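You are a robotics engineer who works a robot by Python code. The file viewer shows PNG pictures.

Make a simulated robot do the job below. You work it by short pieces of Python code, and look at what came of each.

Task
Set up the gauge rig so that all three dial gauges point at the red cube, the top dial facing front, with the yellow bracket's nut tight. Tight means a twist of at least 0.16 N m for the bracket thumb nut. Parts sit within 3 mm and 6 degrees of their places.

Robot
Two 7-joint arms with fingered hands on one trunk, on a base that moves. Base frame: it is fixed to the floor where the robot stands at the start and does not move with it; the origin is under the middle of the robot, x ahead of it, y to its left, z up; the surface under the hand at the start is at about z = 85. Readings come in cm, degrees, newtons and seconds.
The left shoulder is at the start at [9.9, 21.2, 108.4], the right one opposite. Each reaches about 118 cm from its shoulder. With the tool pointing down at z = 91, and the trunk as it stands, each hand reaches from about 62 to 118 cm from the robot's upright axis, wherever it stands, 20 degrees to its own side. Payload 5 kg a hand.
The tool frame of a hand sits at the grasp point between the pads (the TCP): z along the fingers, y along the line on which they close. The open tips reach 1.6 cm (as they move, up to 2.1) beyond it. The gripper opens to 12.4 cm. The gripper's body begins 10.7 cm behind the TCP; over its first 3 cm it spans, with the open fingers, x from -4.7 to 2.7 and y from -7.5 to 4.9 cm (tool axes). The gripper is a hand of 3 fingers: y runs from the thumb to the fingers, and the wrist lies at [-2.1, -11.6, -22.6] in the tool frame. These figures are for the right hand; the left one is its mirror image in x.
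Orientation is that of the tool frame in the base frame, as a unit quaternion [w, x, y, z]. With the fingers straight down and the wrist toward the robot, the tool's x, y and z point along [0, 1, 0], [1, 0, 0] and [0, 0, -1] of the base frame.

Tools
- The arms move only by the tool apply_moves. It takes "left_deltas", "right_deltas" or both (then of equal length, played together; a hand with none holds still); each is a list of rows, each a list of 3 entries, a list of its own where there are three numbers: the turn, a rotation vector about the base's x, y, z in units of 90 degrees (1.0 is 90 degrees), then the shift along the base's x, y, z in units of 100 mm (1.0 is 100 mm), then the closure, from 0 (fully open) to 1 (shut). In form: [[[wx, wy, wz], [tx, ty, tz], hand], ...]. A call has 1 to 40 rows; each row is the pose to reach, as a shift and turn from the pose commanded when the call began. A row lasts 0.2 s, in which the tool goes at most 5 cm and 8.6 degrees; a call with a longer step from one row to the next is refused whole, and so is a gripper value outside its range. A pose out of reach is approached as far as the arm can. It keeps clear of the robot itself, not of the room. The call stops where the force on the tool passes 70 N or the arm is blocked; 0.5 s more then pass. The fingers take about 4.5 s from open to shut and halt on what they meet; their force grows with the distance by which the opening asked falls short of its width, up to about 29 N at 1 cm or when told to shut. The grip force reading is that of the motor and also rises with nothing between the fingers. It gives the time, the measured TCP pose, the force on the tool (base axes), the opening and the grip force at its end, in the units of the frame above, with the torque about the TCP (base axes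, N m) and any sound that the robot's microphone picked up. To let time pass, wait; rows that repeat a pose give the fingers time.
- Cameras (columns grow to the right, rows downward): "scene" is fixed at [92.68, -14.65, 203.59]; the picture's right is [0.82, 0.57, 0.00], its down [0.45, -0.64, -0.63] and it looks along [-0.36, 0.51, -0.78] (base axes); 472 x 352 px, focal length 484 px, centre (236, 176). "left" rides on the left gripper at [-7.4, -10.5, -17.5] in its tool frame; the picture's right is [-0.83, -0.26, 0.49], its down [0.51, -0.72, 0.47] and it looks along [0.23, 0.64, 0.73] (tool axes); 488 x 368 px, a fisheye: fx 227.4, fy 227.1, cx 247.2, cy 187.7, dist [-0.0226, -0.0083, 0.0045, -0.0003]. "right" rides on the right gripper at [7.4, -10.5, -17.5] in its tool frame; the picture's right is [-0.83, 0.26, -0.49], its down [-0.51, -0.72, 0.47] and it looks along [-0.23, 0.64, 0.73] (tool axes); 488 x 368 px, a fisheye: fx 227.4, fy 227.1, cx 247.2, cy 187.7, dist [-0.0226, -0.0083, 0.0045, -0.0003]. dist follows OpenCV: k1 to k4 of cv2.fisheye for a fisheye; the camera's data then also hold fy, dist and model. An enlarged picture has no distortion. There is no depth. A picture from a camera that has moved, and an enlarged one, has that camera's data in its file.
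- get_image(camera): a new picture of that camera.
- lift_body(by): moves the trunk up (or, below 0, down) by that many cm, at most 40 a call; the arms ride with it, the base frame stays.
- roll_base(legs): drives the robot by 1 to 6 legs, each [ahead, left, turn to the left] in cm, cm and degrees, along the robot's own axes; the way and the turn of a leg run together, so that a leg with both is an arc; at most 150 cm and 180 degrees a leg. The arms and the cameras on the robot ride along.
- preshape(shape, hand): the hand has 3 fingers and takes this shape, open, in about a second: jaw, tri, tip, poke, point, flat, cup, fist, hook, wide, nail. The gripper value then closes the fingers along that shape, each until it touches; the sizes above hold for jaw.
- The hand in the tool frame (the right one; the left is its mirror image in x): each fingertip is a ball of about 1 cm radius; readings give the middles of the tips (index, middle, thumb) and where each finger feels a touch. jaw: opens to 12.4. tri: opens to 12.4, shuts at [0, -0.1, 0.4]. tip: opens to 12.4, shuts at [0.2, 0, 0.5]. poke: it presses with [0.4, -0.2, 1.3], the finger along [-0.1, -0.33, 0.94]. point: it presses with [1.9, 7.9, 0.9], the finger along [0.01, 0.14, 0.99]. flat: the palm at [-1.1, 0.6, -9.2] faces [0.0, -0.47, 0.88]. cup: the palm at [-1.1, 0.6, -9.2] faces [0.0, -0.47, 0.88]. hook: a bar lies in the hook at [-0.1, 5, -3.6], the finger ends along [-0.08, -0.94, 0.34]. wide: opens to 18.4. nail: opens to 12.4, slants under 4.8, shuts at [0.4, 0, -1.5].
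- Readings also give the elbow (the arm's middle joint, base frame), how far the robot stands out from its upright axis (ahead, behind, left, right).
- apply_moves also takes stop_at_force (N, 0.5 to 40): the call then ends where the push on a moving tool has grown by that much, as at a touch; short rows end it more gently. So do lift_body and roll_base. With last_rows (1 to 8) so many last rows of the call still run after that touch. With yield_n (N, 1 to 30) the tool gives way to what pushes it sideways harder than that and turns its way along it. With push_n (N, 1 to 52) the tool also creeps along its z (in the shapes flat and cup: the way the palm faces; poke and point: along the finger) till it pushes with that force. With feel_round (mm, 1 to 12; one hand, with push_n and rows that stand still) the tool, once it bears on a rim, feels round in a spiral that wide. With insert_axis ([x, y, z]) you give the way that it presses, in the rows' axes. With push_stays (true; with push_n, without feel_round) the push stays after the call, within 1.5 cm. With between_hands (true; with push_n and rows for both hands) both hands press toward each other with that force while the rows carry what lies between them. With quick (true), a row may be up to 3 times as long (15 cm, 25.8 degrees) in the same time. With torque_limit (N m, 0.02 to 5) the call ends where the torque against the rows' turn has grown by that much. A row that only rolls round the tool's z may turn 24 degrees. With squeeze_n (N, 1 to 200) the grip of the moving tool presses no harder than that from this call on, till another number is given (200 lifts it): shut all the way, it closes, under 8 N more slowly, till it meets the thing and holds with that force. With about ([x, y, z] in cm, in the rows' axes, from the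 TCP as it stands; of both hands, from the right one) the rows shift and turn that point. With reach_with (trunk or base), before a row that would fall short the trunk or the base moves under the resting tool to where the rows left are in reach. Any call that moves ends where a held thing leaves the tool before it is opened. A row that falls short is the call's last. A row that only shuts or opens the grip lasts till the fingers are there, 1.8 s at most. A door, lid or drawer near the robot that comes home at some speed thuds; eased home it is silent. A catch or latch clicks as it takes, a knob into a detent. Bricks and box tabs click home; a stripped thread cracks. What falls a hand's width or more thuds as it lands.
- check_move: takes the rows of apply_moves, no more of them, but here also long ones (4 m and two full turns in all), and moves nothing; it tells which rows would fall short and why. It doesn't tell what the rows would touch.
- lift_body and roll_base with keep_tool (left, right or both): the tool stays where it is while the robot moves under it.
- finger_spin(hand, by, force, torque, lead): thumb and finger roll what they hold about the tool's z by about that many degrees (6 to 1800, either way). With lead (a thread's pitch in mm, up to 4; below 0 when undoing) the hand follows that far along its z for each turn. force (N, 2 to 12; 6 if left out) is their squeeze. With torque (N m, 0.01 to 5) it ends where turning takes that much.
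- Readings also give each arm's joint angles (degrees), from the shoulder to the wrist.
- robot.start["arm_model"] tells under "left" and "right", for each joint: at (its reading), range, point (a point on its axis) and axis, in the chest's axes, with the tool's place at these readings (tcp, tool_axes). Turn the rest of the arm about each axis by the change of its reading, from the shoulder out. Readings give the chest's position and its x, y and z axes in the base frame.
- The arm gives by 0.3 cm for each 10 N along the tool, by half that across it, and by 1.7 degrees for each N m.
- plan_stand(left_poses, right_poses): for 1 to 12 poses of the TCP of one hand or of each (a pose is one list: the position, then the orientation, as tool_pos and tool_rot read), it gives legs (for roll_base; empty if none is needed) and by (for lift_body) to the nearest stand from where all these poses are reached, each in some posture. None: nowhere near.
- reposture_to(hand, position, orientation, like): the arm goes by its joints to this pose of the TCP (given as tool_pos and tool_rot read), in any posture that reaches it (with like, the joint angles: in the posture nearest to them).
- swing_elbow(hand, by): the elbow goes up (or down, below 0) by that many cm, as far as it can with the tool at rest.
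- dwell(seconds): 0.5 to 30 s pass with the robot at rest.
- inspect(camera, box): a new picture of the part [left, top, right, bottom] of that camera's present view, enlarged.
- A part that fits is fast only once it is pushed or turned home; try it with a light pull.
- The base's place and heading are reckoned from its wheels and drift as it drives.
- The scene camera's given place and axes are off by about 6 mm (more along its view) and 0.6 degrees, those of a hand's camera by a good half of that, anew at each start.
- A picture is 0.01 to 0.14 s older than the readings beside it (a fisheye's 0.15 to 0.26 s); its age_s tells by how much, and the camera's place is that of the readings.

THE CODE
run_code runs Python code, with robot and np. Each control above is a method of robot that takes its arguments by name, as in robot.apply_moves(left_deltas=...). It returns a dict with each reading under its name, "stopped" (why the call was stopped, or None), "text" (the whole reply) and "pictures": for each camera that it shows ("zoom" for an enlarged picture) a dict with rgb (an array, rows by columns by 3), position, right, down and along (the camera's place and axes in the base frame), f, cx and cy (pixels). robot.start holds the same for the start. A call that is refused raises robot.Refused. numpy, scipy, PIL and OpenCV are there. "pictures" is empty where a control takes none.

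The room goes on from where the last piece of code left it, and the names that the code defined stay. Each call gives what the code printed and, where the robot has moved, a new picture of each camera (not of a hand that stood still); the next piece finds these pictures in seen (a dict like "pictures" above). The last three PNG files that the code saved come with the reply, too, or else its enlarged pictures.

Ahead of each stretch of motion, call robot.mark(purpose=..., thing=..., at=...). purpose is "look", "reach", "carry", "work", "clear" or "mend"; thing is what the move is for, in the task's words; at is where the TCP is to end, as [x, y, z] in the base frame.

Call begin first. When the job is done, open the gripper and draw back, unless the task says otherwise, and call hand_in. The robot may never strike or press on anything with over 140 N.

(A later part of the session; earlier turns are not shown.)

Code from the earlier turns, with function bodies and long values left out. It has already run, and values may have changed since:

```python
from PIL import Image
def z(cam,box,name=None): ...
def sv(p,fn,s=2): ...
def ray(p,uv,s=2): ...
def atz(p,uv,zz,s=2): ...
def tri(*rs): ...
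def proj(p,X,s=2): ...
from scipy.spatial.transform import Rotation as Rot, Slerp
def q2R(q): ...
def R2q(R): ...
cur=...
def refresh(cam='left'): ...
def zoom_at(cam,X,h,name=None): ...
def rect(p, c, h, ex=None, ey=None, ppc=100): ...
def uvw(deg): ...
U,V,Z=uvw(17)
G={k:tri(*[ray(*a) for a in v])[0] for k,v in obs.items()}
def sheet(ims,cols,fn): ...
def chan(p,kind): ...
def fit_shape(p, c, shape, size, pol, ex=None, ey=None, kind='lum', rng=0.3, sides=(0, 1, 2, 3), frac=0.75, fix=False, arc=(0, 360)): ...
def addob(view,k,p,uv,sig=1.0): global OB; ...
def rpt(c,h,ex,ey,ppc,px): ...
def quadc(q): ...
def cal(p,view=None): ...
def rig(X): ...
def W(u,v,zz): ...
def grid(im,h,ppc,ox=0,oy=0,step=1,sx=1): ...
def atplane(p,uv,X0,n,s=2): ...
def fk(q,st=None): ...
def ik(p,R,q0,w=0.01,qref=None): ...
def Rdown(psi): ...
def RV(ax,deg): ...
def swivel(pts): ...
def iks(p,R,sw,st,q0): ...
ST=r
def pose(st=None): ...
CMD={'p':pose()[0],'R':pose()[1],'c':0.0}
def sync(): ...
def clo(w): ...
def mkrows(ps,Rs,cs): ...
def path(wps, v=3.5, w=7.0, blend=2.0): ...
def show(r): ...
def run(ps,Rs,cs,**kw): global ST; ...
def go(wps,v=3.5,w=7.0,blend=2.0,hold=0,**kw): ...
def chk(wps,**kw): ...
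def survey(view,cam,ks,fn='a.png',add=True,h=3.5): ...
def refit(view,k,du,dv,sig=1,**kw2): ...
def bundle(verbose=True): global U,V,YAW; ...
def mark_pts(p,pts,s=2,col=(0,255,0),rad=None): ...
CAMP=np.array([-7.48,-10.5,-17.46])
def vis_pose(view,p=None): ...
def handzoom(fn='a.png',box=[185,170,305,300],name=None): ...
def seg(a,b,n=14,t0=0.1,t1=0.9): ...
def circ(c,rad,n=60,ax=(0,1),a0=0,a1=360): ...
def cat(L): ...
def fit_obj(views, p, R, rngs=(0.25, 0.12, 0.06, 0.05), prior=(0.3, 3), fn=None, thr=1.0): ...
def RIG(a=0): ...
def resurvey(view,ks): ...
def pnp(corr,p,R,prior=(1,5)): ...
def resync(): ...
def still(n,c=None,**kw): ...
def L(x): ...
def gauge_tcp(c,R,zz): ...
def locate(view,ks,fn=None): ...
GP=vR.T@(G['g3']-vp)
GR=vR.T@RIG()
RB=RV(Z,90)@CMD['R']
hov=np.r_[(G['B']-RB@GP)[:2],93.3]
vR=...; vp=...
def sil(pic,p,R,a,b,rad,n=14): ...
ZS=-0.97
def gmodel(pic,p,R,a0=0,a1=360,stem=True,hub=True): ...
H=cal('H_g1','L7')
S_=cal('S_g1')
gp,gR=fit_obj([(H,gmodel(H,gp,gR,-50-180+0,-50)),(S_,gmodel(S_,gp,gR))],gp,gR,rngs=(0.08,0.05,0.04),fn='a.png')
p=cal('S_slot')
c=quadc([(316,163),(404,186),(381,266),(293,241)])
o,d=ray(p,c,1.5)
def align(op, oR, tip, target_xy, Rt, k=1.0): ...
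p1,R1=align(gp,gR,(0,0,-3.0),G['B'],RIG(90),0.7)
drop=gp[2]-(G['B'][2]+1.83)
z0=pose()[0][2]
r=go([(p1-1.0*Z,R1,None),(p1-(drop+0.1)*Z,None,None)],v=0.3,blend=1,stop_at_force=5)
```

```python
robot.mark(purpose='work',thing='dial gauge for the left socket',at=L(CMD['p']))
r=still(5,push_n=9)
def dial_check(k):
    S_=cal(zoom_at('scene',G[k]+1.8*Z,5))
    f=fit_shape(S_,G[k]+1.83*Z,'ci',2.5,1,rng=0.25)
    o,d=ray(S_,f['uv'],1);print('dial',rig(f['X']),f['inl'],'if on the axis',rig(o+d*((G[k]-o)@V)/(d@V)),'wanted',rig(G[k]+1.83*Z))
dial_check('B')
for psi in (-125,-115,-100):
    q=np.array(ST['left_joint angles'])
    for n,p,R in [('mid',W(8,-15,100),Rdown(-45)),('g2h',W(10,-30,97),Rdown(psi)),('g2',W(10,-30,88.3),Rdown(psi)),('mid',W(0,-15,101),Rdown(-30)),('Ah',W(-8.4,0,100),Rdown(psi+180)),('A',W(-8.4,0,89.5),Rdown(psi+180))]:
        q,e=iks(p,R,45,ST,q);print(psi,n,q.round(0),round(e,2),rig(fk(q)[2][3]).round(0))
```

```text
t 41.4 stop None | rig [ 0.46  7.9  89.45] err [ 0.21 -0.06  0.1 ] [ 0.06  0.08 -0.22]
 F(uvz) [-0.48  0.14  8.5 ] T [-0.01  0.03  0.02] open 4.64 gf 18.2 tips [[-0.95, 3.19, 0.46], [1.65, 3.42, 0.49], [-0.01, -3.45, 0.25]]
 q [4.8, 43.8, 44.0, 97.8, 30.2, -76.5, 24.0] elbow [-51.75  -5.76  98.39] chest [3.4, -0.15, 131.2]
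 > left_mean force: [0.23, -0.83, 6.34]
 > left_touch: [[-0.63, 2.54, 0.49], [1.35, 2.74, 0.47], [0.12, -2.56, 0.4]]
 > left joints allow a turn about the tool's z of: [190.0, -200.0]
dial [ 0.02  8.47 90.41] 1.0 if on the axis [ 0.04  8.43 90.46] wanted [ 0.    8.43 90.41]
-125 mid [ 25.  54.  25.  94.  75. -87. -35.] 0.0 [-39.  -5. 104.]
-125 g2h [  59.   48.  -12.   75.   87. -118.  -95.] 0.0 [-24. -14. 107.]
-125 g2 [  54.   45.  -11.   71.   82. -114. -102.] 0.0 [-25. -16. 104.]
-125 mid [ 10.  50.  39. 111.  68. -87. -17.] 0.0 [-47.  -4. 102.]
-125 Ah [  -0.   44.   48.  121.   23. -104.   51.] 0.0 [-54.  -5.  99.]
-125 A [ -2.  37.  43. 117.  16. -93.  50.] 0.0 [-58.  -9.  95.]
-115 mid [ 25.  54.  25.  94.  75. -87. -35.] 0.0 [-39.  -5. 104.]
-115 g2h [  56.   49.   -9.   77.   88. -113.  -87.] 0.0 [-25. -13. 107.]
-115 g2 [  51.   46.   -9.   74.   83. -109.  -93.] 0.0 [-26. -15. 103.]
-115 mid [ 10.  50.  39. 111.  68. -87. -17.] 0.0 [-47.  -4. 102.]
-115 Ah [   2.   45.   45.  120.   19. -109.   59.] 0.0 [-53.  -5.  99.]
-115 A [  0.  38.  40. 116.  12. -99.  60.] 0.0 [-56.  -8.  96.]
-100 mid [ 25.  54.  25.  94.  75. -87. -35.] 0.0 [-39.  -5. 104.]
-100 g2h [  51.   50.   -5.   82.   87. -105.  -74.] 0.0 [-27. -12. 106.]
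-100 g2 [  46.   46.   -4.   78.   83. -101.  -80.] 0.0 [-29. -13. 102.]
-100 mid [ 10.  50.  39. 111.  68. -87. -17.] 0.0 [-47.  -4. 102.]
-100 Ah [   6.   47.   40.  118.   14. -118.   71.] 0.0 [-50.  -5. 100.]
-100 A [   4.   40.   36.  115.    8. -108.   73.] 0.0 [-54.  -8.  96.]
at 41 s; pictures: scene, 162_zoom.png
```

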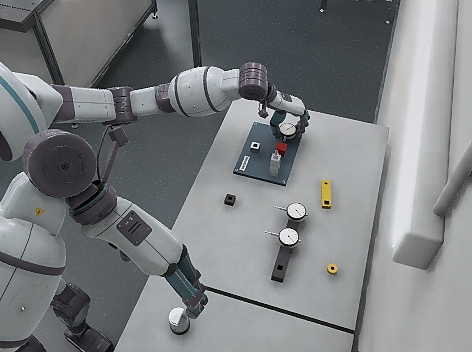

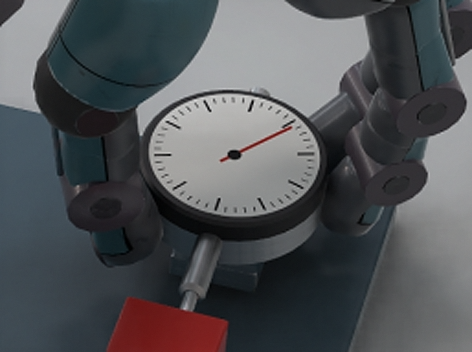

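```python
Rg=Rdown(-112);gt=gauge_tcp(G['g2'],Rg,G['g2'][2]-0.97)
robot.mark(purpose='clear',thing='dial gauge for the left socket',at=L(CMD['p']+4*Z))
r=still(1,clo(6.6))
CMD['p']=0.5*(CMD['p']+pose()[0])
robot.mark(purpose='reach',thing='dial gauge for the front socket',at=L(gt))
wp=[(CMD['p']+6*Z,None,None),(W(9,-8,101.5),Rdown(-35),clo(7.0)),(gt+6.5*Z,Rg,None),(gt+4.0*Z,None,None)]
c_=chk(wp,w=8)
if 'every row is in reach' in c_['text']:
    r=go(wp,w=8)
    vp,vR=locate('L8',['A','stud','scrNR','scrFR','g1','g2'],'b.png')
    handzoom('a.png',[150,130,340,330])
```

```text
t 43.7 stop None | rig [ 0.44  7.99 89.48] err [0.16 0.02 0.13] [-0.15  0.16 -0.22]
 F(uvz) [ 0.94 -0.7   0.4 ] T [-0.02 -0.    0.02] open 6.56 gf 0.0 tips [[-0.93, 4.28, 0.53], [1.59, 4.32, 0.52], [0.0, -4.4, 0.39]]
 q [4.9, 43.9, 44.0, 97.9, 30.3, -76.8, 24.1] elbow [-51.46  -5.76  98.21] chest [3.32, 0.07, 131.15]
 > left_mean force: [0.03, -0.12, 0.2]
 > left joints allow a turn about the tool's z of: [190.0, -200.0]
23 every row is in reach
left fingertips at the last pose, as now bent (base frame): [[63.4, 46.7, 91.3], [65.9, 46.4, 91.3], [65.1, 55.2, 91.4]]
t 48.8 stop None | rig [  9.72 -30.03  91.75] err [ 0.07 -0.18 -0.52] [0.01 0.11 0.02]
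 F(uvz) [ 0.57 -0.17 -0.9 ] T [ 0.07  0.04 -0.02] open 6.87 gf 0.0 tips [[-0.86, 4.49, 0.48], [1.6, 4.41, 0.51], [-0.02, -4.49, 0.41]]
 q [53.6, 53.1, -17.0, 77.0, 92.7, -102.8, -87.4] elbow [-26.63 -10.53 107.22] chest [3.3, 0.08, 131.14]
 > left joints allow a turn about the tool's z of: [100.0, -170.0]
L8 scrFR d [0.03 0.03] 0.43 0.0 0.37 False
L8 g1 d [-0.06 -0.04] 2.435 0.0 0.4 False
L8 g2 d [-0.   -0.01] 2.457 0.0 0.43 False
C [46.71 76.63 88.  ] yaw 16.819722262637814 rms 0.7374856727338353 [('L1', 'C', 2.6)]
L8 scrFR [0.03 0.03] 0.432 0.34 False
L8 g1 [0.05 0.04] 2.479 0.37 False
L8 g2 [-0.01  0.04] 2.482 0.44 False
C [46.71 76.63 88.  ] yaw 16.819722262637814 rms 0.7374856727338353 [('L1', 'C', 2.6)]
Traceback (most recent call last):
  File "code28", line 11, in <module>
    vp,vR=locate('L8',['A','stud','scrNR','scrFR','g1','g2'],'b.png')
          ~~~~~~^^^^^^^^^^^^^^^^^^^^^^^^^^^^^^^^^^^^^^^^^^^^^^^^^^^^^
  File "code22", line 13, in locate
    vp,vR=vis_pose(view);print('vis-cmd',vp-CMD['p'],'vis-read',vp-pose()[0],'rot',np.degrees(Rot.from_matrix(vR@CMD['R'].T).as_rotvec()));return vp,vR
          ~~~~~~~~^^^^^^
  File "code16", line 5, in vis_pose
    p=p or cur['left'];Rc=np.stack([p['right'],p['down'],p['along']],1);c=VN[view]
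                                                                          ~~^^^^^^
KeyError: 'L8'
at 49 s; pictures: scene, left, b.png
```

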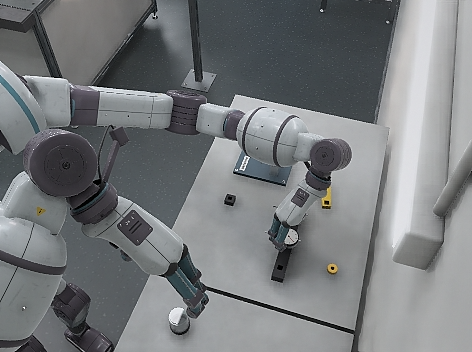

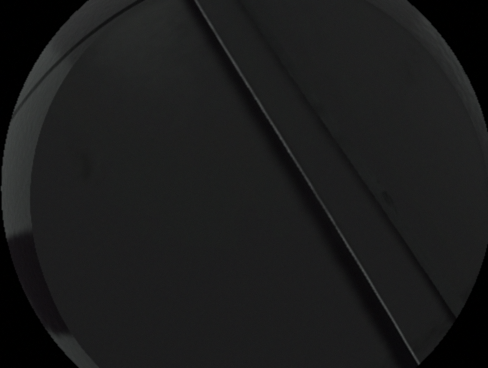

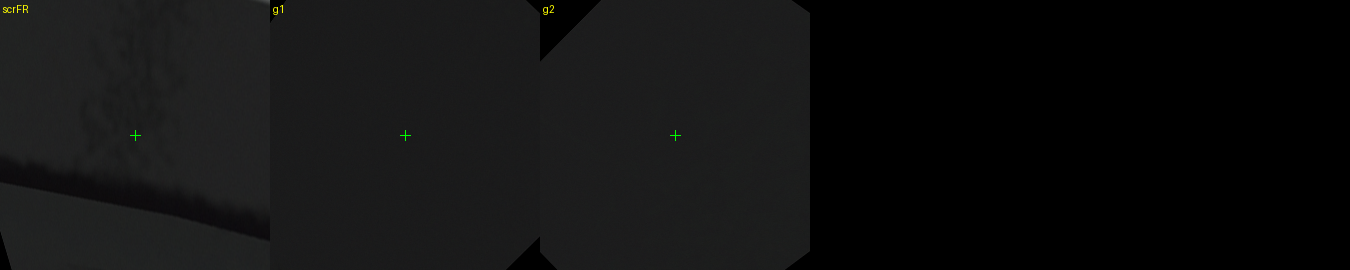

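```python
pr=pose()[0];pf=fk(ST['left_joint angles'])[0];pc=cur['left']['position']-pose()[1]@CAMP
print(rig(pr),rig(pf),rig(pc),rig(CMD['p']))
CMD['p']=np.r_[(0.5*pr+0.2*pc+0.3*CMD['p'])[:2],pr[2]+0.05]
r=go([(gt,Rg,None)],v=1.2,blend=1.5,stop_at_force=6)
if r['stopped'] is None:
    r=run([CMD['p']]*3,[CMD['R']]*3,[clo(5.9),1.0,1.0],squeeze_n=18)
sv(zoom_at('scene',CMD['p']+2*V,9),'b.png')
sv(zoom_at('scene',cur['left']['position'],14),'c.png')
```

```text
[  9.72 -30.03  91.75] [  9.67 -29.81  91.9 ] [  9.82 -30.06  91.9 ] [  9.71 -29.83  92.27]
t 51.0 stop stopped in row 5 (left hand): the force on the tool changed by as much as was asked; the commanded pose now lies on the row's line, as far along as the tool got | rig [  9.64 -29.79  89.04] err [-0.08  0.02  0.77] [0.01 0.11 0.02]
 F(uvz) [-0.09  1.07  0.2 ] T [-0.03  0.01  0.  ] open 6.97 gf 0.1 tips [[-0.86, 4.49, 0.48], [1.58, 4.54, 0.48], [0.02, -4.57, 0.37]]
 q [52.1, 52.3, -17.2, 75.5, 91.6, -101.2, -89.6] elbow [-27.15 -10.89 106.32] chest [3.31, 0.08, 131.13]
 > left joints allow a turn about the tool's z of: [90.0, -180.0]
 > stopped in row 5 (left hand): the force on the tool changed by as much as was asked; the commanded pose now lies on the row's line, as far along as the tool got
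at 51 s; pictures: scene, left, b.png, c.png
```

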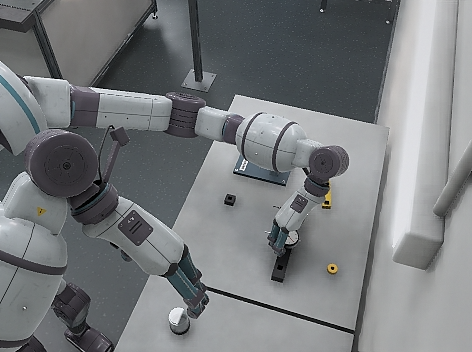

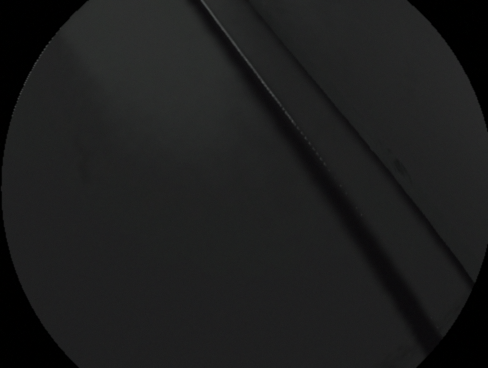

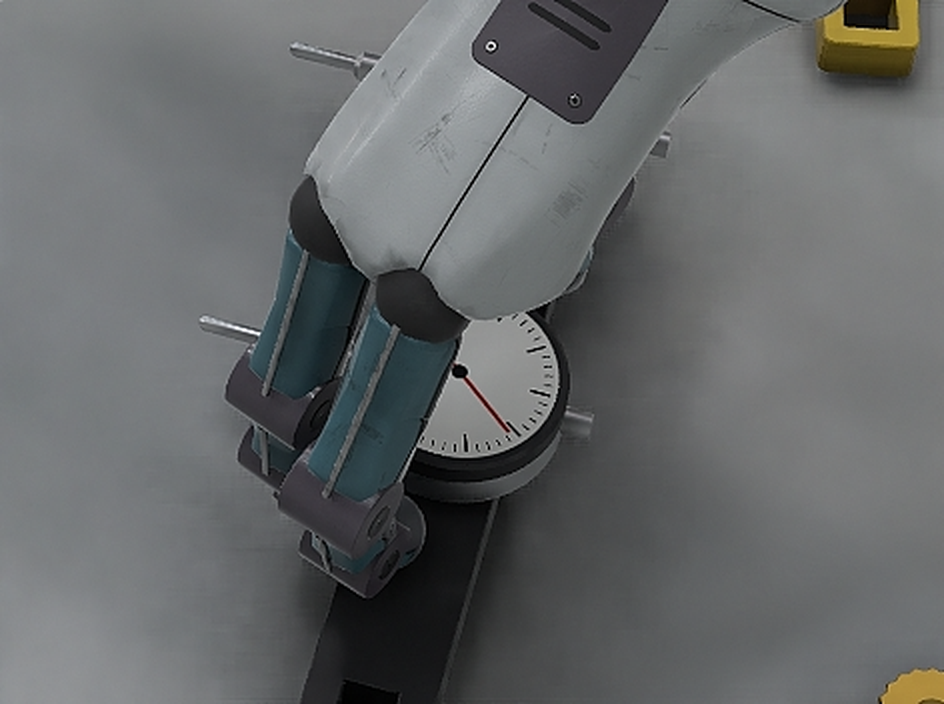

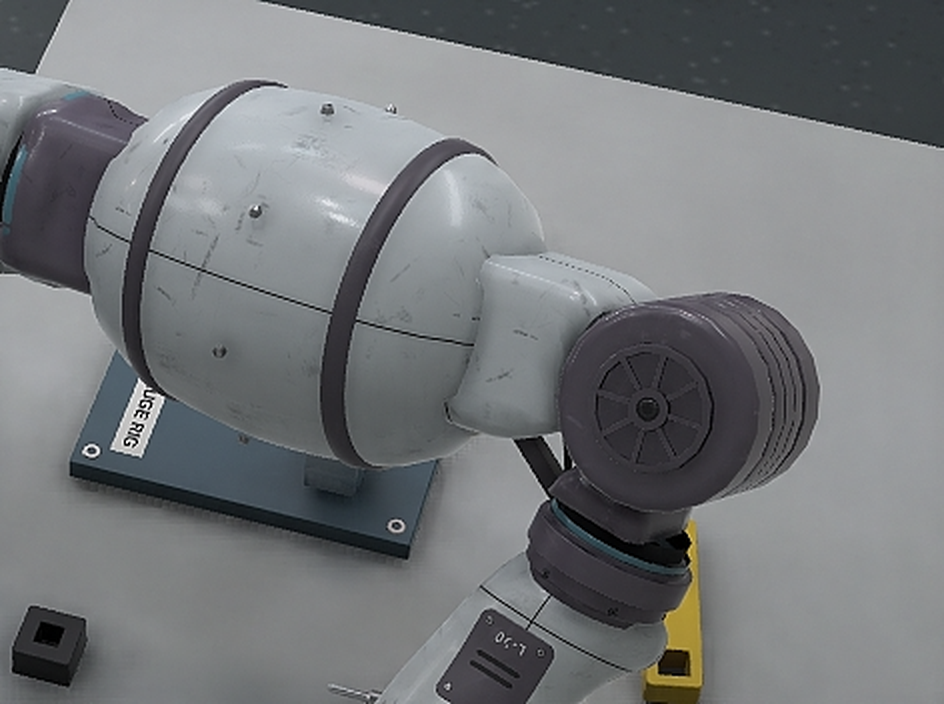

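```python
CMD['p']=np.r_[CMD['p'][:2],89.04]
pg=CMD['p']+0.08*Z
r=run([pg]*3,[CMD['R']]*3,[clo(6.0),1.0,1.0],squeeze_n=18)
S_=cal(zoom_at('scene',CMD['p']-1*U,7));sv(S_,'b.png')
f=fit_shape(S_,G['g2'],'ci',2.5,1,rng=0.2,arc=(-100,60),fix=True);print(rig(f['X']),rig(G['g2']),f['inl'])
```

```text
t 52.3 stop None | rig [  9.65 -29.76  89.06] err [-0.08  0.05 -0.06] [0.01 0.11 0.02]
 F(uvz) [-0.47 -0.17  0.  ] T [-0.   -0.01 -0.01] open 4.88 gf 17.9 tips [[-0.9, 3.33, 0.42], [1.53, 3.45, 0.39], [-0.06, -3.4, 0.34]]
 q [52.1, 52.3, -17.2, 75.4, 91.6, -101.2, -89.7] elbow [-27.15 -10.89 106.32] chest [3.31, 0.05, 131.14]
 > left_mean force: [-0.84, 0.99, 0.15]
 > left_touch: [[-0.61, 2.65, 0.51], [1.41, 2.89, 0.42], [0.08, -2.53, 0.26]]
 > left joints allow a turn about the tool's z of: [90.0, -180.0]
[ 10.03 -30.12  89.24] [ 10.03 -30.01  89.24] 0.9777777777777777
at 52 s; pictures: scene, left, b.png
```

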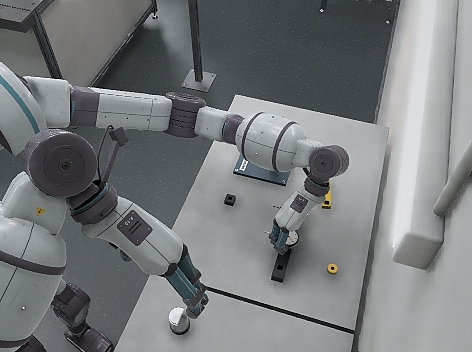

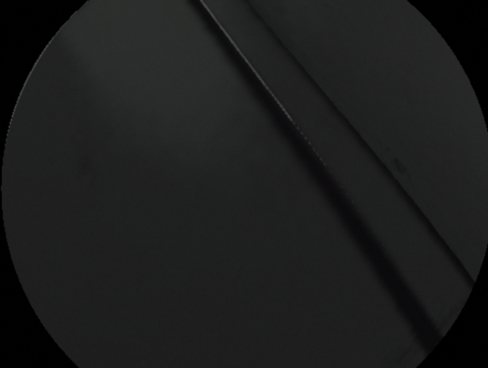

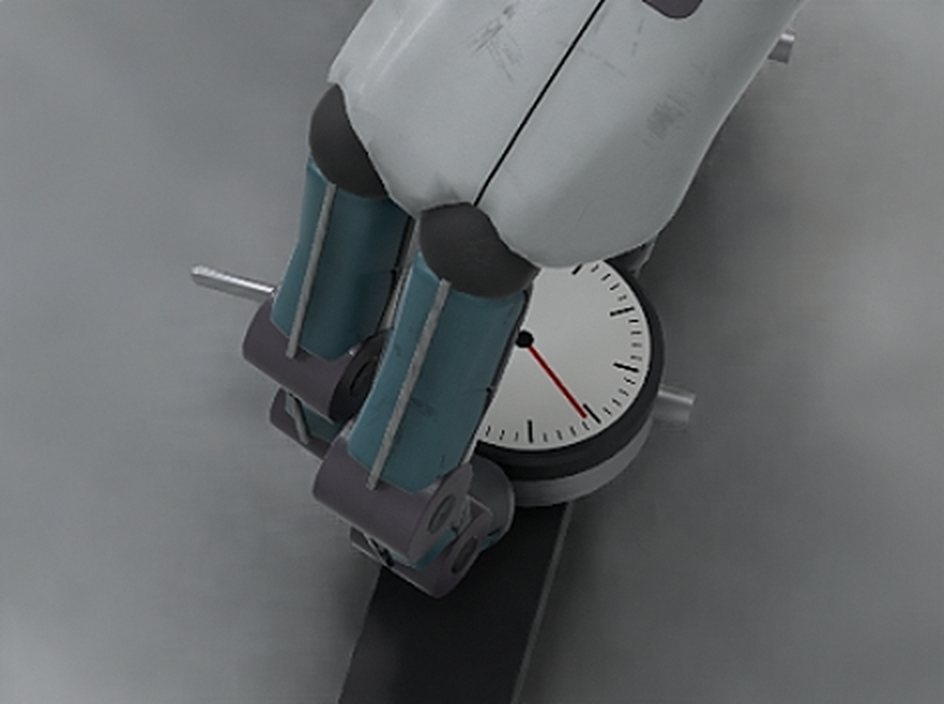

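```python
def mkrows(ps,Rs,cs):
    rows=[];prev=np.zeros(3)
    for p,R,c in zip(ps,Rs,cs):
        w=Rot.from_matrix(R@CMD['R'].T).as_rotvec();n=np.linalg.norm(w)
        if n>2:
            w2=w*(1-2*np.pi/n)
            if np.linalg.norm(w2-prev)<np.linalg.norm(w-prev): w=w2
        prev=w;rows.append([list(map(float,w/(np.pi/2))),list(map(float,(p-CMD['p'])/10)),float(c)])
    return rows
GP=CMD['R'].T@(G['g2']-0.1*V-CMD['p']);GR=CMD['R'].T@RIG();print(GP)
RA=RV(Z,179.5)@CMD['R'];hov=np.r_[(G['A']-RA@GP)[:2],93.9];R0=CMD['R']
robot.mark(purpose='carry',thing='dial gauge for the front socket',at=L(hov-3.6*Z))
r=go([(CMD['p']+2.8*Z,None,None)],v=0.8,blend=1,stop_at_force=20)
wp=[(W(8,-29,96.5),RV(Z,20)@R0,None),(W(-5,-19,99.5),RV(Z,100)@R0,None),(W(-8.8,-5,99.5),RV(Z,165)@R0,None),(hov+3*Z,RA,None),(hov,None,None)]
c_=chk(wp,w=8,v=3)
if r['stopped'] is None and abs(r['left_opening']-4.88)<0.3 and 'every row is in reach' in c_['text']:
    r=go(wp,w=8,v=3)
    handzoom('a.png',[185,170,335,300],'H_g1');sv(zoom_at('scene',CMD['p']-2*Z+2*U,7,'S_g1'),'b.png')
    vp,vR=locate('L9',['stud','scrNR','scrFR','brSq','brRound','g1'])
```

```text
[ 0.4   0.14 -0.12]
t 53.9 stop None | rig [  9.65 -29.72  91.78] err [-0.09  0.09 -0.14] [0.01 0.11 0.02]
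 F(uvz) [ 0.67  0.84 -1.6 ] T [-0.03 -0.02 -0.01] open 4.86 gf 17.8 tips [[-0.72, 3.29, 0.47], [1.53, 3.45, 0.39], [-0.06, -3.4, 0.34]]
 q [53.4, 53.0, -16.7, 76.9, 92.5, -102.9, -87.6] elbow [-27.14 -10.64 107.39] chest [3.34, 0.07, 131.14]
 > left_touch: [[-0.61, 2.72, 0.48], [1.38, 2.75, 0.31], [0.21, -2.58, 0.35]]
 > left joints allow a turn about the tool's z of: [100.0, -170.0]
26 every row is in reach
left fingertips at the last pose, as now bent (base frame): [[40.2, 77.3, 93.3], [37.8, 77.8, 93.4], [38.7, 70.7, 93.5]]
t 59.5 stop None | rig [-8.05 -0.06 93.62] err [-0.02  0.22 -0.28] [-0.34  0.02 -0.16]
 F(uvz) [-0.53 -0.36 -1.5 ] T [ 0.   -0.03 -0.03] open 4.79 gf 18.9 tips [[-0.87, 3.3, 0.55], [1.51, 3.47, 0.44], [-0.13, -3.42, 0.35]]
 q [-2.0, 44.3, 40.8, 118.0, 17.6, -103.6, 65.9] elbow [-55.33  -4.32  99.47] chest [3.3, 0.07, 131.18]
 > left_touch: [[-0.6, 2.7, 0.47], [1.4, 2.72, 0.47], [0.07, -2.6, 0.34]]
 > left joints allow a turn about the tool's z of: [250.0, -20.0]
L9 stud d [ 0.02 -0.18] 0.3 0.0 1.0 True
L9 scrNR d [ 0.12 -0.15] 0.427 0.0 0.76 True
L9 scrFR d [ 0.02 -0.12] 0.397 0.0 1.0 True
L9 brSq d [-0.08 -0.13] 0.712 0.25 1.0 True
L9 brRound d [-0.06 -0.16] 0.419 0.0 1.0 True
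C [46.78 76.63 87.97] yaw 16.7967459657729 rms 0.744319542929828 [('L1', 'C', 2.6)]
L9 stud [0. 0.] 0.304 1.0 True
L9 scrNR [ 0.01 -0.01] 0.43 0.78 True
L9 scrFR [0.   0.02] 0.399 1.0 True
L9 brSq [-0.   -0.01] 0.716 1.0 True
L9 brRound [0.01 0.  ] 0.422 1.0 True
C [46.78 76.63 87.97] yaw 16.796769097799555 rms 0.7433182499060367 [('L1', 'C', 2.6)]
vis-cmd [-0.28  0.12 -0.09] vis-read [-0.26 -0.1   0.19] rot [-0.17 -0.05 -0.13]
at 60 s; pictures: scene, left, a.png, b.png
```

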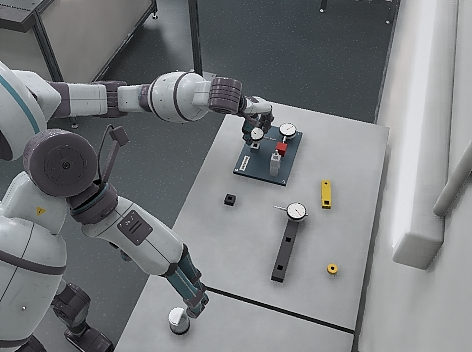

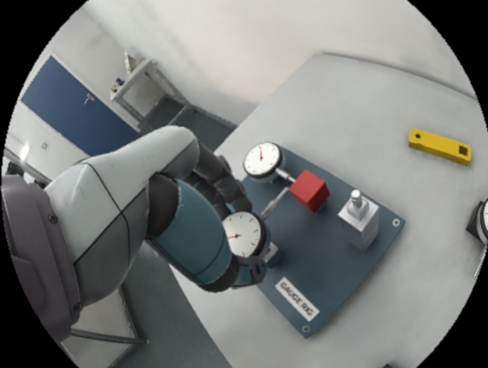

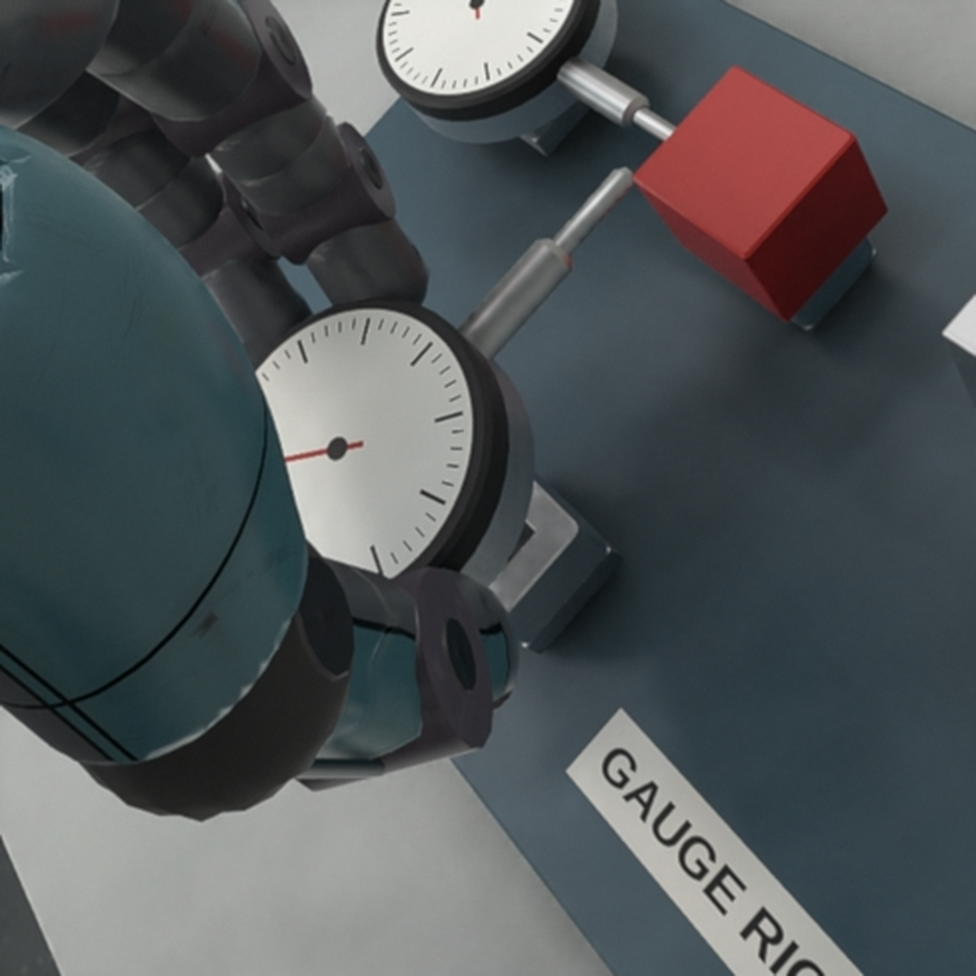

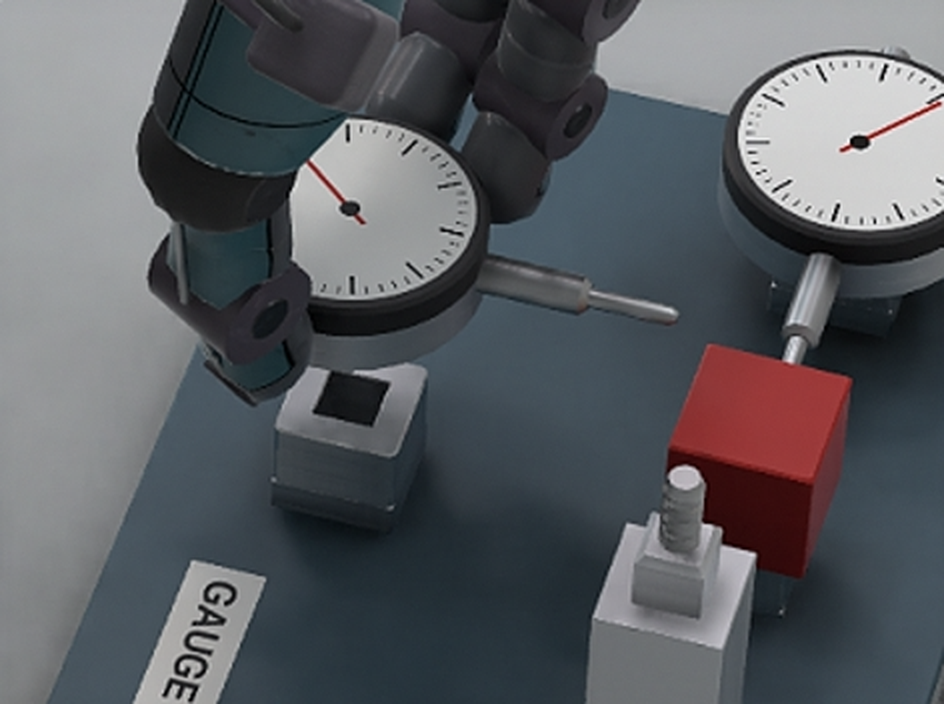

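```python
gp,gR=vp+vR@GP,vR@GR;print(rig(gp))
H=cal('H_g1','L9');S_=cal('S_g1')
gp,gR=pnp([(H,(0,0,0.02),(337,448)),(H,(-6.8,0,ZS),(626,170)),(S_,(0,0,0.02),(350,208)),(S_,(-6.8,0,ZS),(679,317))],gp,gR,(0.3,1))
gp,gR=fit_obj([(H,gmodel(H,gp,gR,70,285)),(S_,gmodel(S_,gp,gR,80,280))],gp,gR,rngs=(0.08,0.05,0.04),fn='a.png')
print('tilt',np.stack([U,V,Z])@np.degrees(Rot.from_matrix(gR@RIG(180).T).as_rotvec()),'peg tip',rig(gp-3.2*gR[:,2]),rig(G['A']))
```

```text
[-8.69  0.22 93.93]
pnp [-8.63  0.26 93.91] [ 0.06 -0.71  0.45] [ 0.9  0.9  0.6  2.   1.4 -1.4  0.7 -1.7]
fit rig [-8.73  0.48 93.58] turn(uvz) [-0.18  2.41  1.56] inl 0.64 sd [0.01 0.02 0.03 0.21 0.35 0.27]
tilt [-0.29  1.7   1.4 ] peg tip [-8.82  0.47 90.38] [-8.41  0.   88.55]
at 60 s; pictures: a.png
```

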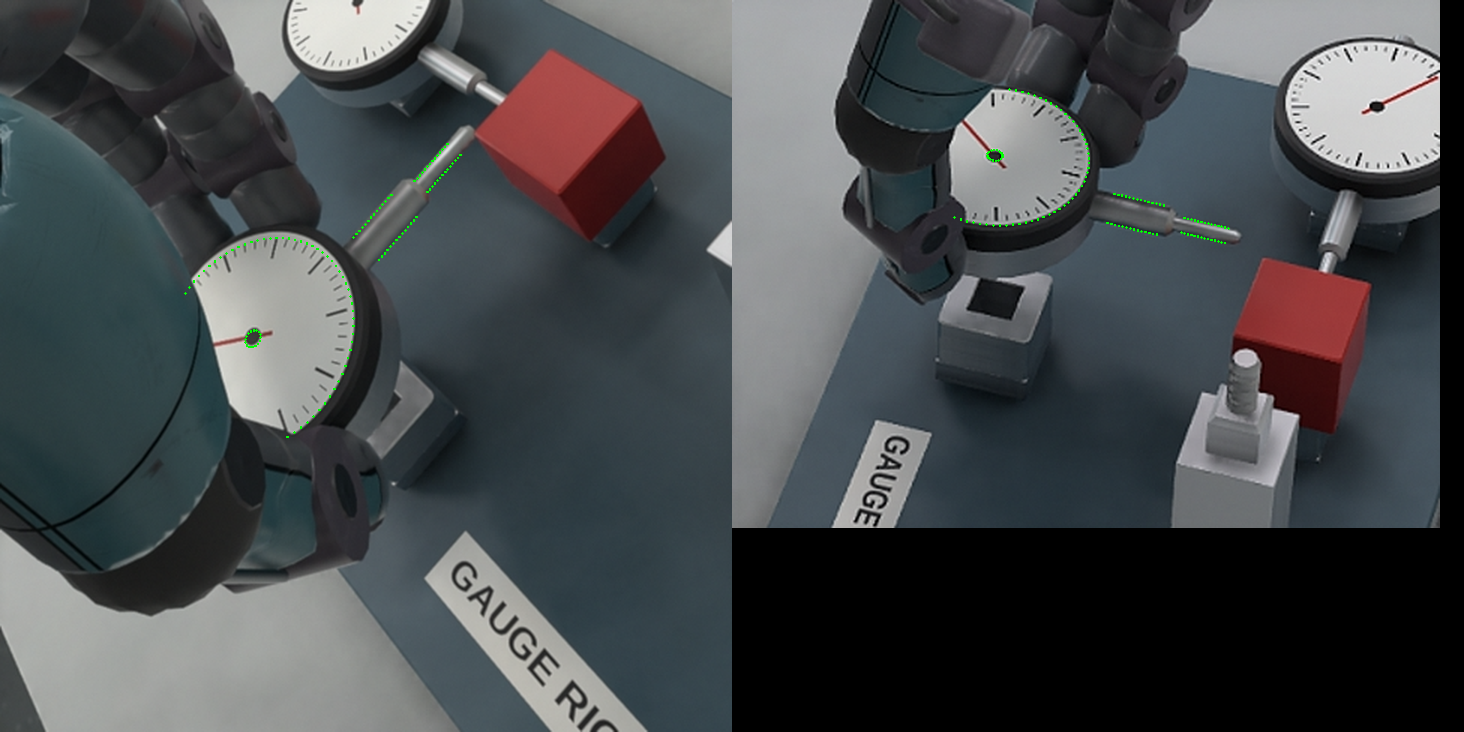

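```python
o,d=ray(H,(337,448));X=o+d*((vp+0.06*vR[:,1]-o)@vR[:,1])/(d@vR[:,1]);print('hub by grip',rig(X),vR.T@(X-vp))
g0,R0=pnp([(H,(0,0,0.02),(337,448)),(H,(-6.8,0,ZS),(626,170))],X,vR@GR,(0.05,1))
gp,gR=fit_obj([(H,gmodel(H,g0,R0,80,285))],g0,R0,rngs=(0.06,0.04,0.04),prior=(0.1,1),fn='a.png')
print('tilt',np.stack([U,V,Z])@np.degrees(Rot.from_matrix(gR@RIG(180).T).as_rotvec()),'peg tip',rig(gp-3.2*gR[:,2]),vR.T@(gp-vp))
for dz in (-0.2,0,0.2):
    Xc=o+d*(X[2]+dz-o[2])/d[2];f=fit_shape(H,Xc,'ci',2.5,1,rng=0.1,arc=(-100,105));print(rig(f['X']),f['size'],f['inl'])
f=fit_shape(H,W(0,0,G['C'][2]+3),'sq',1.48,0,kind='R',rng=0.2);print('cube in hand view',rig(f['X']),f['size'],f['ang'],f['inl'])
f=fit_shape(S_,W(0,0,G['C'][2]+3),'sq',1.48,0,kind='R',rng=0.2);print('cube in scene view',rig(f['X']),f['size'],f['ang'],f['inl'])
sheet([grid(rect(H,G['A'],2.5,U,V,100),2.5,100,step=0.65),grid(rect(S_,G['A'],2.5,U,V,100),2.5,100,step=0.65)],2,'b.png')
```

```text
hub by grip [-8.58  0.08 94.23] [ 0.24  0.06 -0.42]
pnp [-8.59  0.09 94.22] [0.15 0.08 1.06] [-0.5  0.1  0.7 -0.3]
fit rig [-8.6   0.16 94.11] turn(uvz) [-0.45 -0.51 -0.62] inl 0.84 sd [0.01 0.03 0.05 0.25 0.29 0.2 ]
tilt [-0.47 -0.43 -0.18] peg tip [-8.58  0.13 90.91] [ 0.29  0.12 -0.3 ]
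[-8.6   0.22 94.03] 2.50545377749593 0.9555555555555556
[-8.57  0.07 94.23] 2.4765074205462736 0.9555555555555556
[-8.53 -0.08 94.43] 2.447835748611018 0.9555555555555556
cube in hand view [ 0.01  0.01 90.97] 1.5017897355917227 -0.8616226806121159 1.0
cube in scene view [-0.    0.   90.97] 1.4829367833089695 -1.01376728901126 0.725
at 60 s; pictures: a.png, b.png
```

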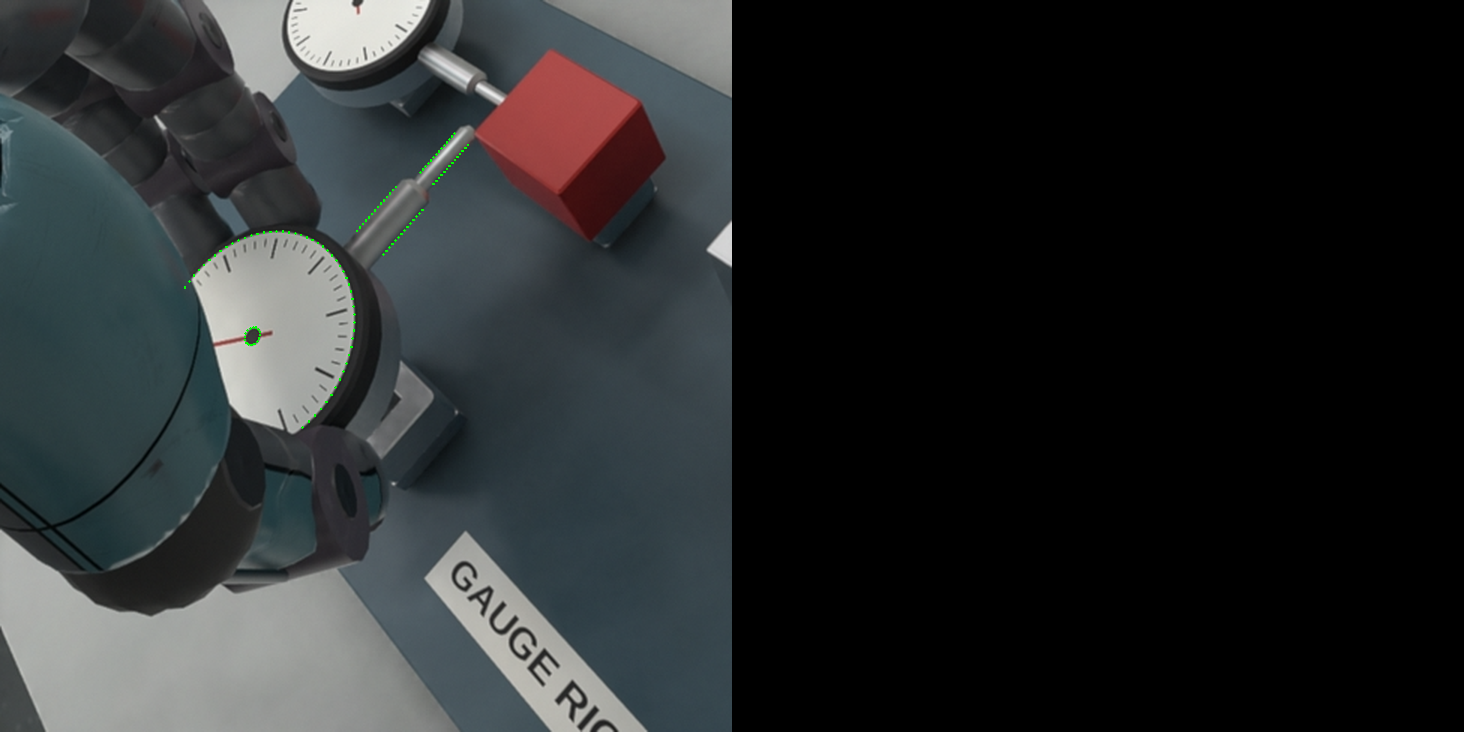

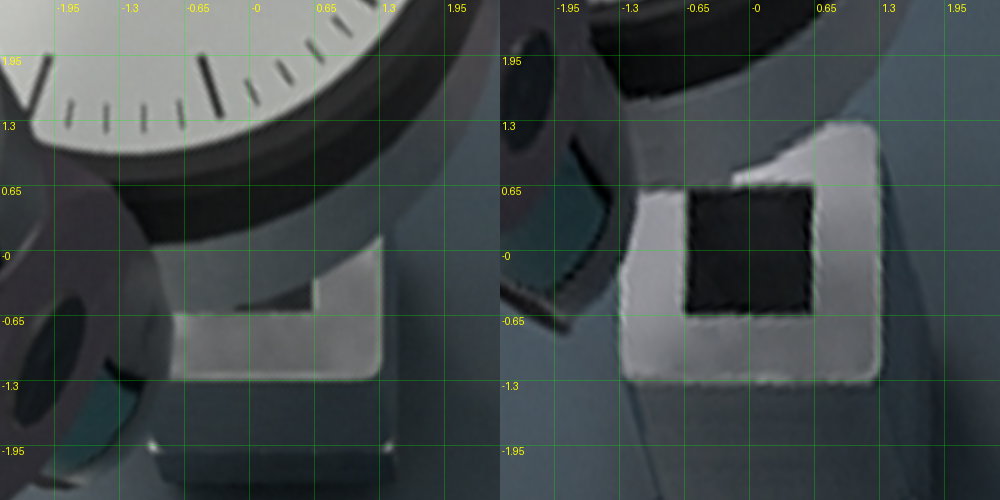

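```python
S2=cal(zoom_at('scene',G['A']+1*Z,3))
im=rect(S2,G['A']+1.4*Z,2,U,V,200);im=np.clip((im.astype(float)-20)*2.2,0,255).astype(np.uint8)
Image.fromarray(grid(im,2,200,step=0.5)).save('a.png')
f=fit_shape(S_,W(-8.6,0.16,94.05),'ci',2.51,1,rng=0.15,arc=(-100,90),fix=True);print(rig(f['X']),f['inl'])
f=fit_shape(S_,W(-8.6,0.16,94.05-1.83),'ci',2.7,0,rng=0.15,arc=(-75,-15),fix=True);print(rig(f['X']),f['inl'])
```

```text
[-8.64  0.06 94.05] 0.7888888888888889
[-8.55  0.08 92.22] 0.4777777777777778
at 60 s; pictures: a.png
```

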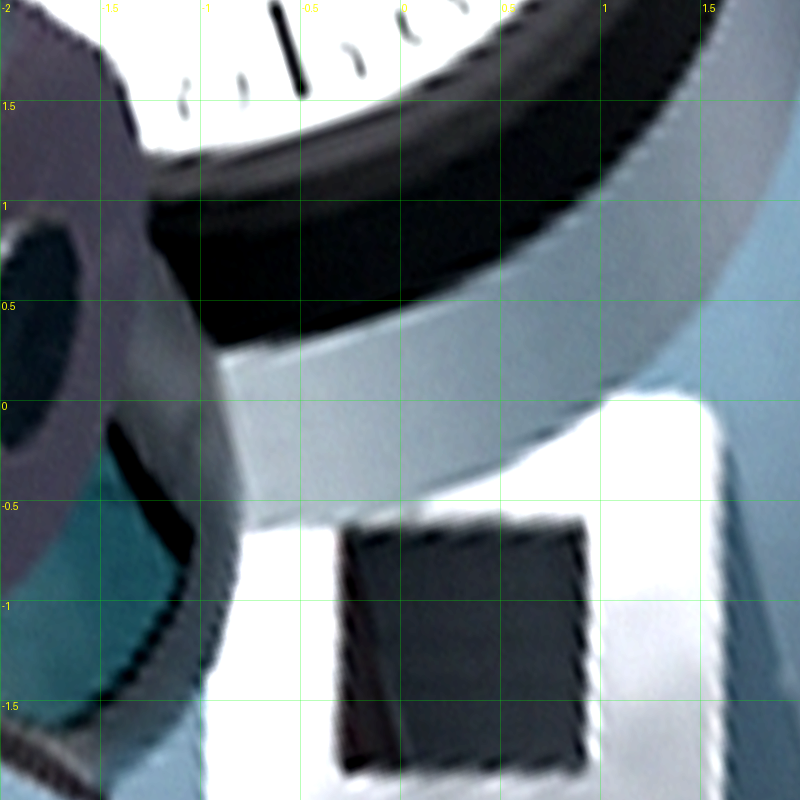

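```python
CMD['p'],CMD['R']=vp.copy(),vR.copy()
p1=CMD['p']+0.22*U-0.13*V;drop=94.05-(G['A'][2]+1.83);z0=pose()[0][2]
r=go([(p1-0.5*Z,None,None),(p1-(drop+0.1)*Z,None,None)],v=0.3,blend=1,stop_at_force=5)
print('planned',drop,'went',z0-pose()[0][2])
sv(zoom_at('scene',G['A']+1*Z+3*U,7,'S_g2'),'a.png')
```

```text
t 62.2 stop stopped in row 11 (left hand): the force on the tool changed by as much as was asked; the commanded pose now lies on the row's line, as far along as the tool got | rig [-8.03 -0.28 91.38] err [ 0.15 -0.04  1.34] [ 0.05 -0.06 -0.03]
 F(uvz) [ 0.65  1.47 -0.2 ] T [ 0.06 -0.03 -0.01] open 4.79 gf 17.9 tips [[-0.87, 3.3, 0.55], [1.58, 3.45, 0.46], [0.0, -3.42, 0.26]]
 q [-1.9, 43.1, 39.0, 117.0, 16.0, -101.5, 66.5] elbow [-55.85  -5.31  98.66] chest [3.29, 0.06, 131.19]
 > left_touch: [[-0.58, 2.65, 0.52], [1.39, 2.8, 0.4], [0.07, -2.62, 0.28]]
 > left joints allow a turn about the tool's z of: [250.0, -20.0]
 > stopped in row 11 (left hand): the force on the tool changed by as much as was asked; the commanded pose now lies on the row's line, as far along as the tool got
planned 3.6664349832485215 went 2.240000000000009
at 62 s; pictures: scene, left, a.png
```

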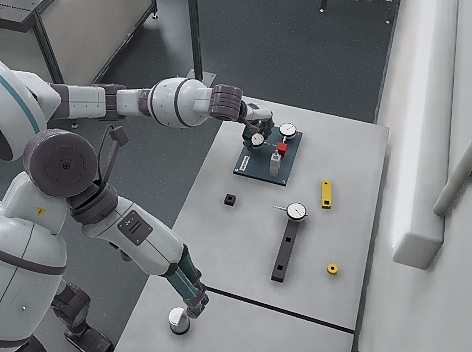

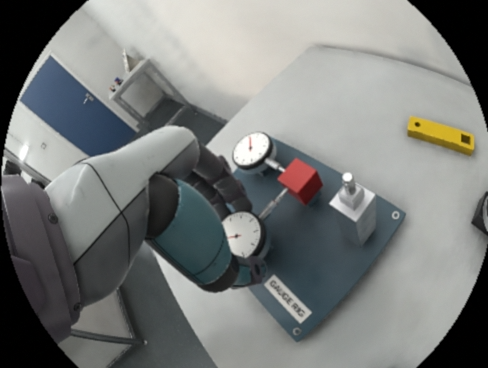

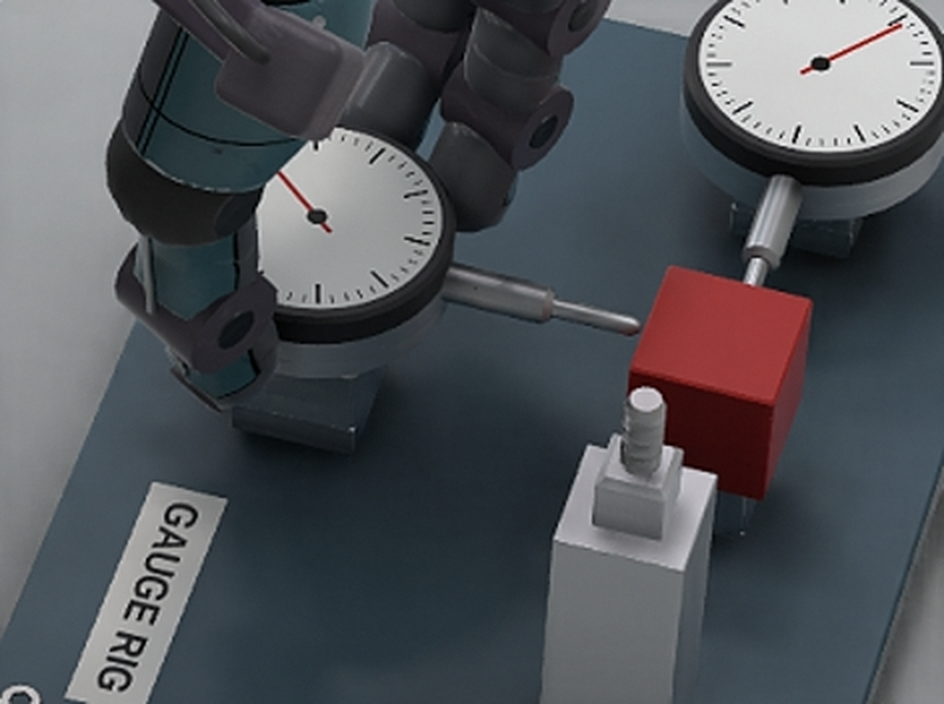

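```python
CMD['p'][2]=91.45
handzoom('a.png',[200,140,340,290],'H_g2')
vp,vR=locate('L10',['stud','scrNR','scrFR','brSq','brRound'])
H=cal('H_g2','L10');S_=cal('S_g2')
for zz in (91.6,91.8,92.0):
    o,d=ray(S_,(317.5,216.5));X=o+d*(zz+0.02-o[2])/d[2]
    f=fit_shape(H,X,'ci',2.5,1,rng=0.2,arc=(-100,105));print('scene',rig(X),'hand',rig(f['X']),f['size'],f['inl'],vR.T@(f['X']-vp))
sv(zoom_at('left',W(-1.8,0,90.9),2.5,'H_tip'),'b.png',1.5)
```

```text
L10 stud d [0.13 0.11] 0.307 0.0 1.0 True
L10 scrNR d [0.09 0.07] 0.446 0.0 0.77 True
L10 scrFR d [0.14 0.09] 0.402 0.0 1.0 True
L10 brSq d [0.2  0.07] 0.717 0.04 0.96 True
L10 brRound d [0.2  0.12] 0.423 0.0 0.96 True
C [46.77 76.65 87.97] yaw 16.80173948721485 rms 0.738273135730509 [('L1', 'C', 2.6)]
L10 stud [-0.    0.01] 0.304 1.0 True
L10 scrNR [ 0.01 -0.01] 0.444 0.77 True
L10 scrFR [-0.    0.01] 0.4 1.0 True
L10 brSq [-0.01 -0.  ] 0.713 0.96 True
L10 brRound [-0.    0.01] 0.421 0.96 True
C [46.77 76.65 87.97] yaw 16.801664209040318 rms 0.7386868731803057 [('L1', 'C', 2.6)]
vis-cmd [ 0.06 -0.01 -0.06] vis-read [-0.09  0.03  0.01] rot [ 0.09  0.01 -0.06]
scene [-8.41  0.04 91.62] hand [-8.38  0.05 91.62] 2.517352755449067 0.9555555555555556 [ 0.36  0.16 -0.23]
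scene [-8.36 -0.14 91.82] hand [-8.34 -0.1  91.82] 2.4883062231319686 0.9555555555555556 [ 0.27  0.04 -0.43]
scene [-8.31 -0.32 92.02] hand [-8.31 -0.25 92.02] 2.4593958467651458 0.9555555555555556 [ 0.18 -0.08 -0.63]
at 62 s; pictures: a.png, b.png
```

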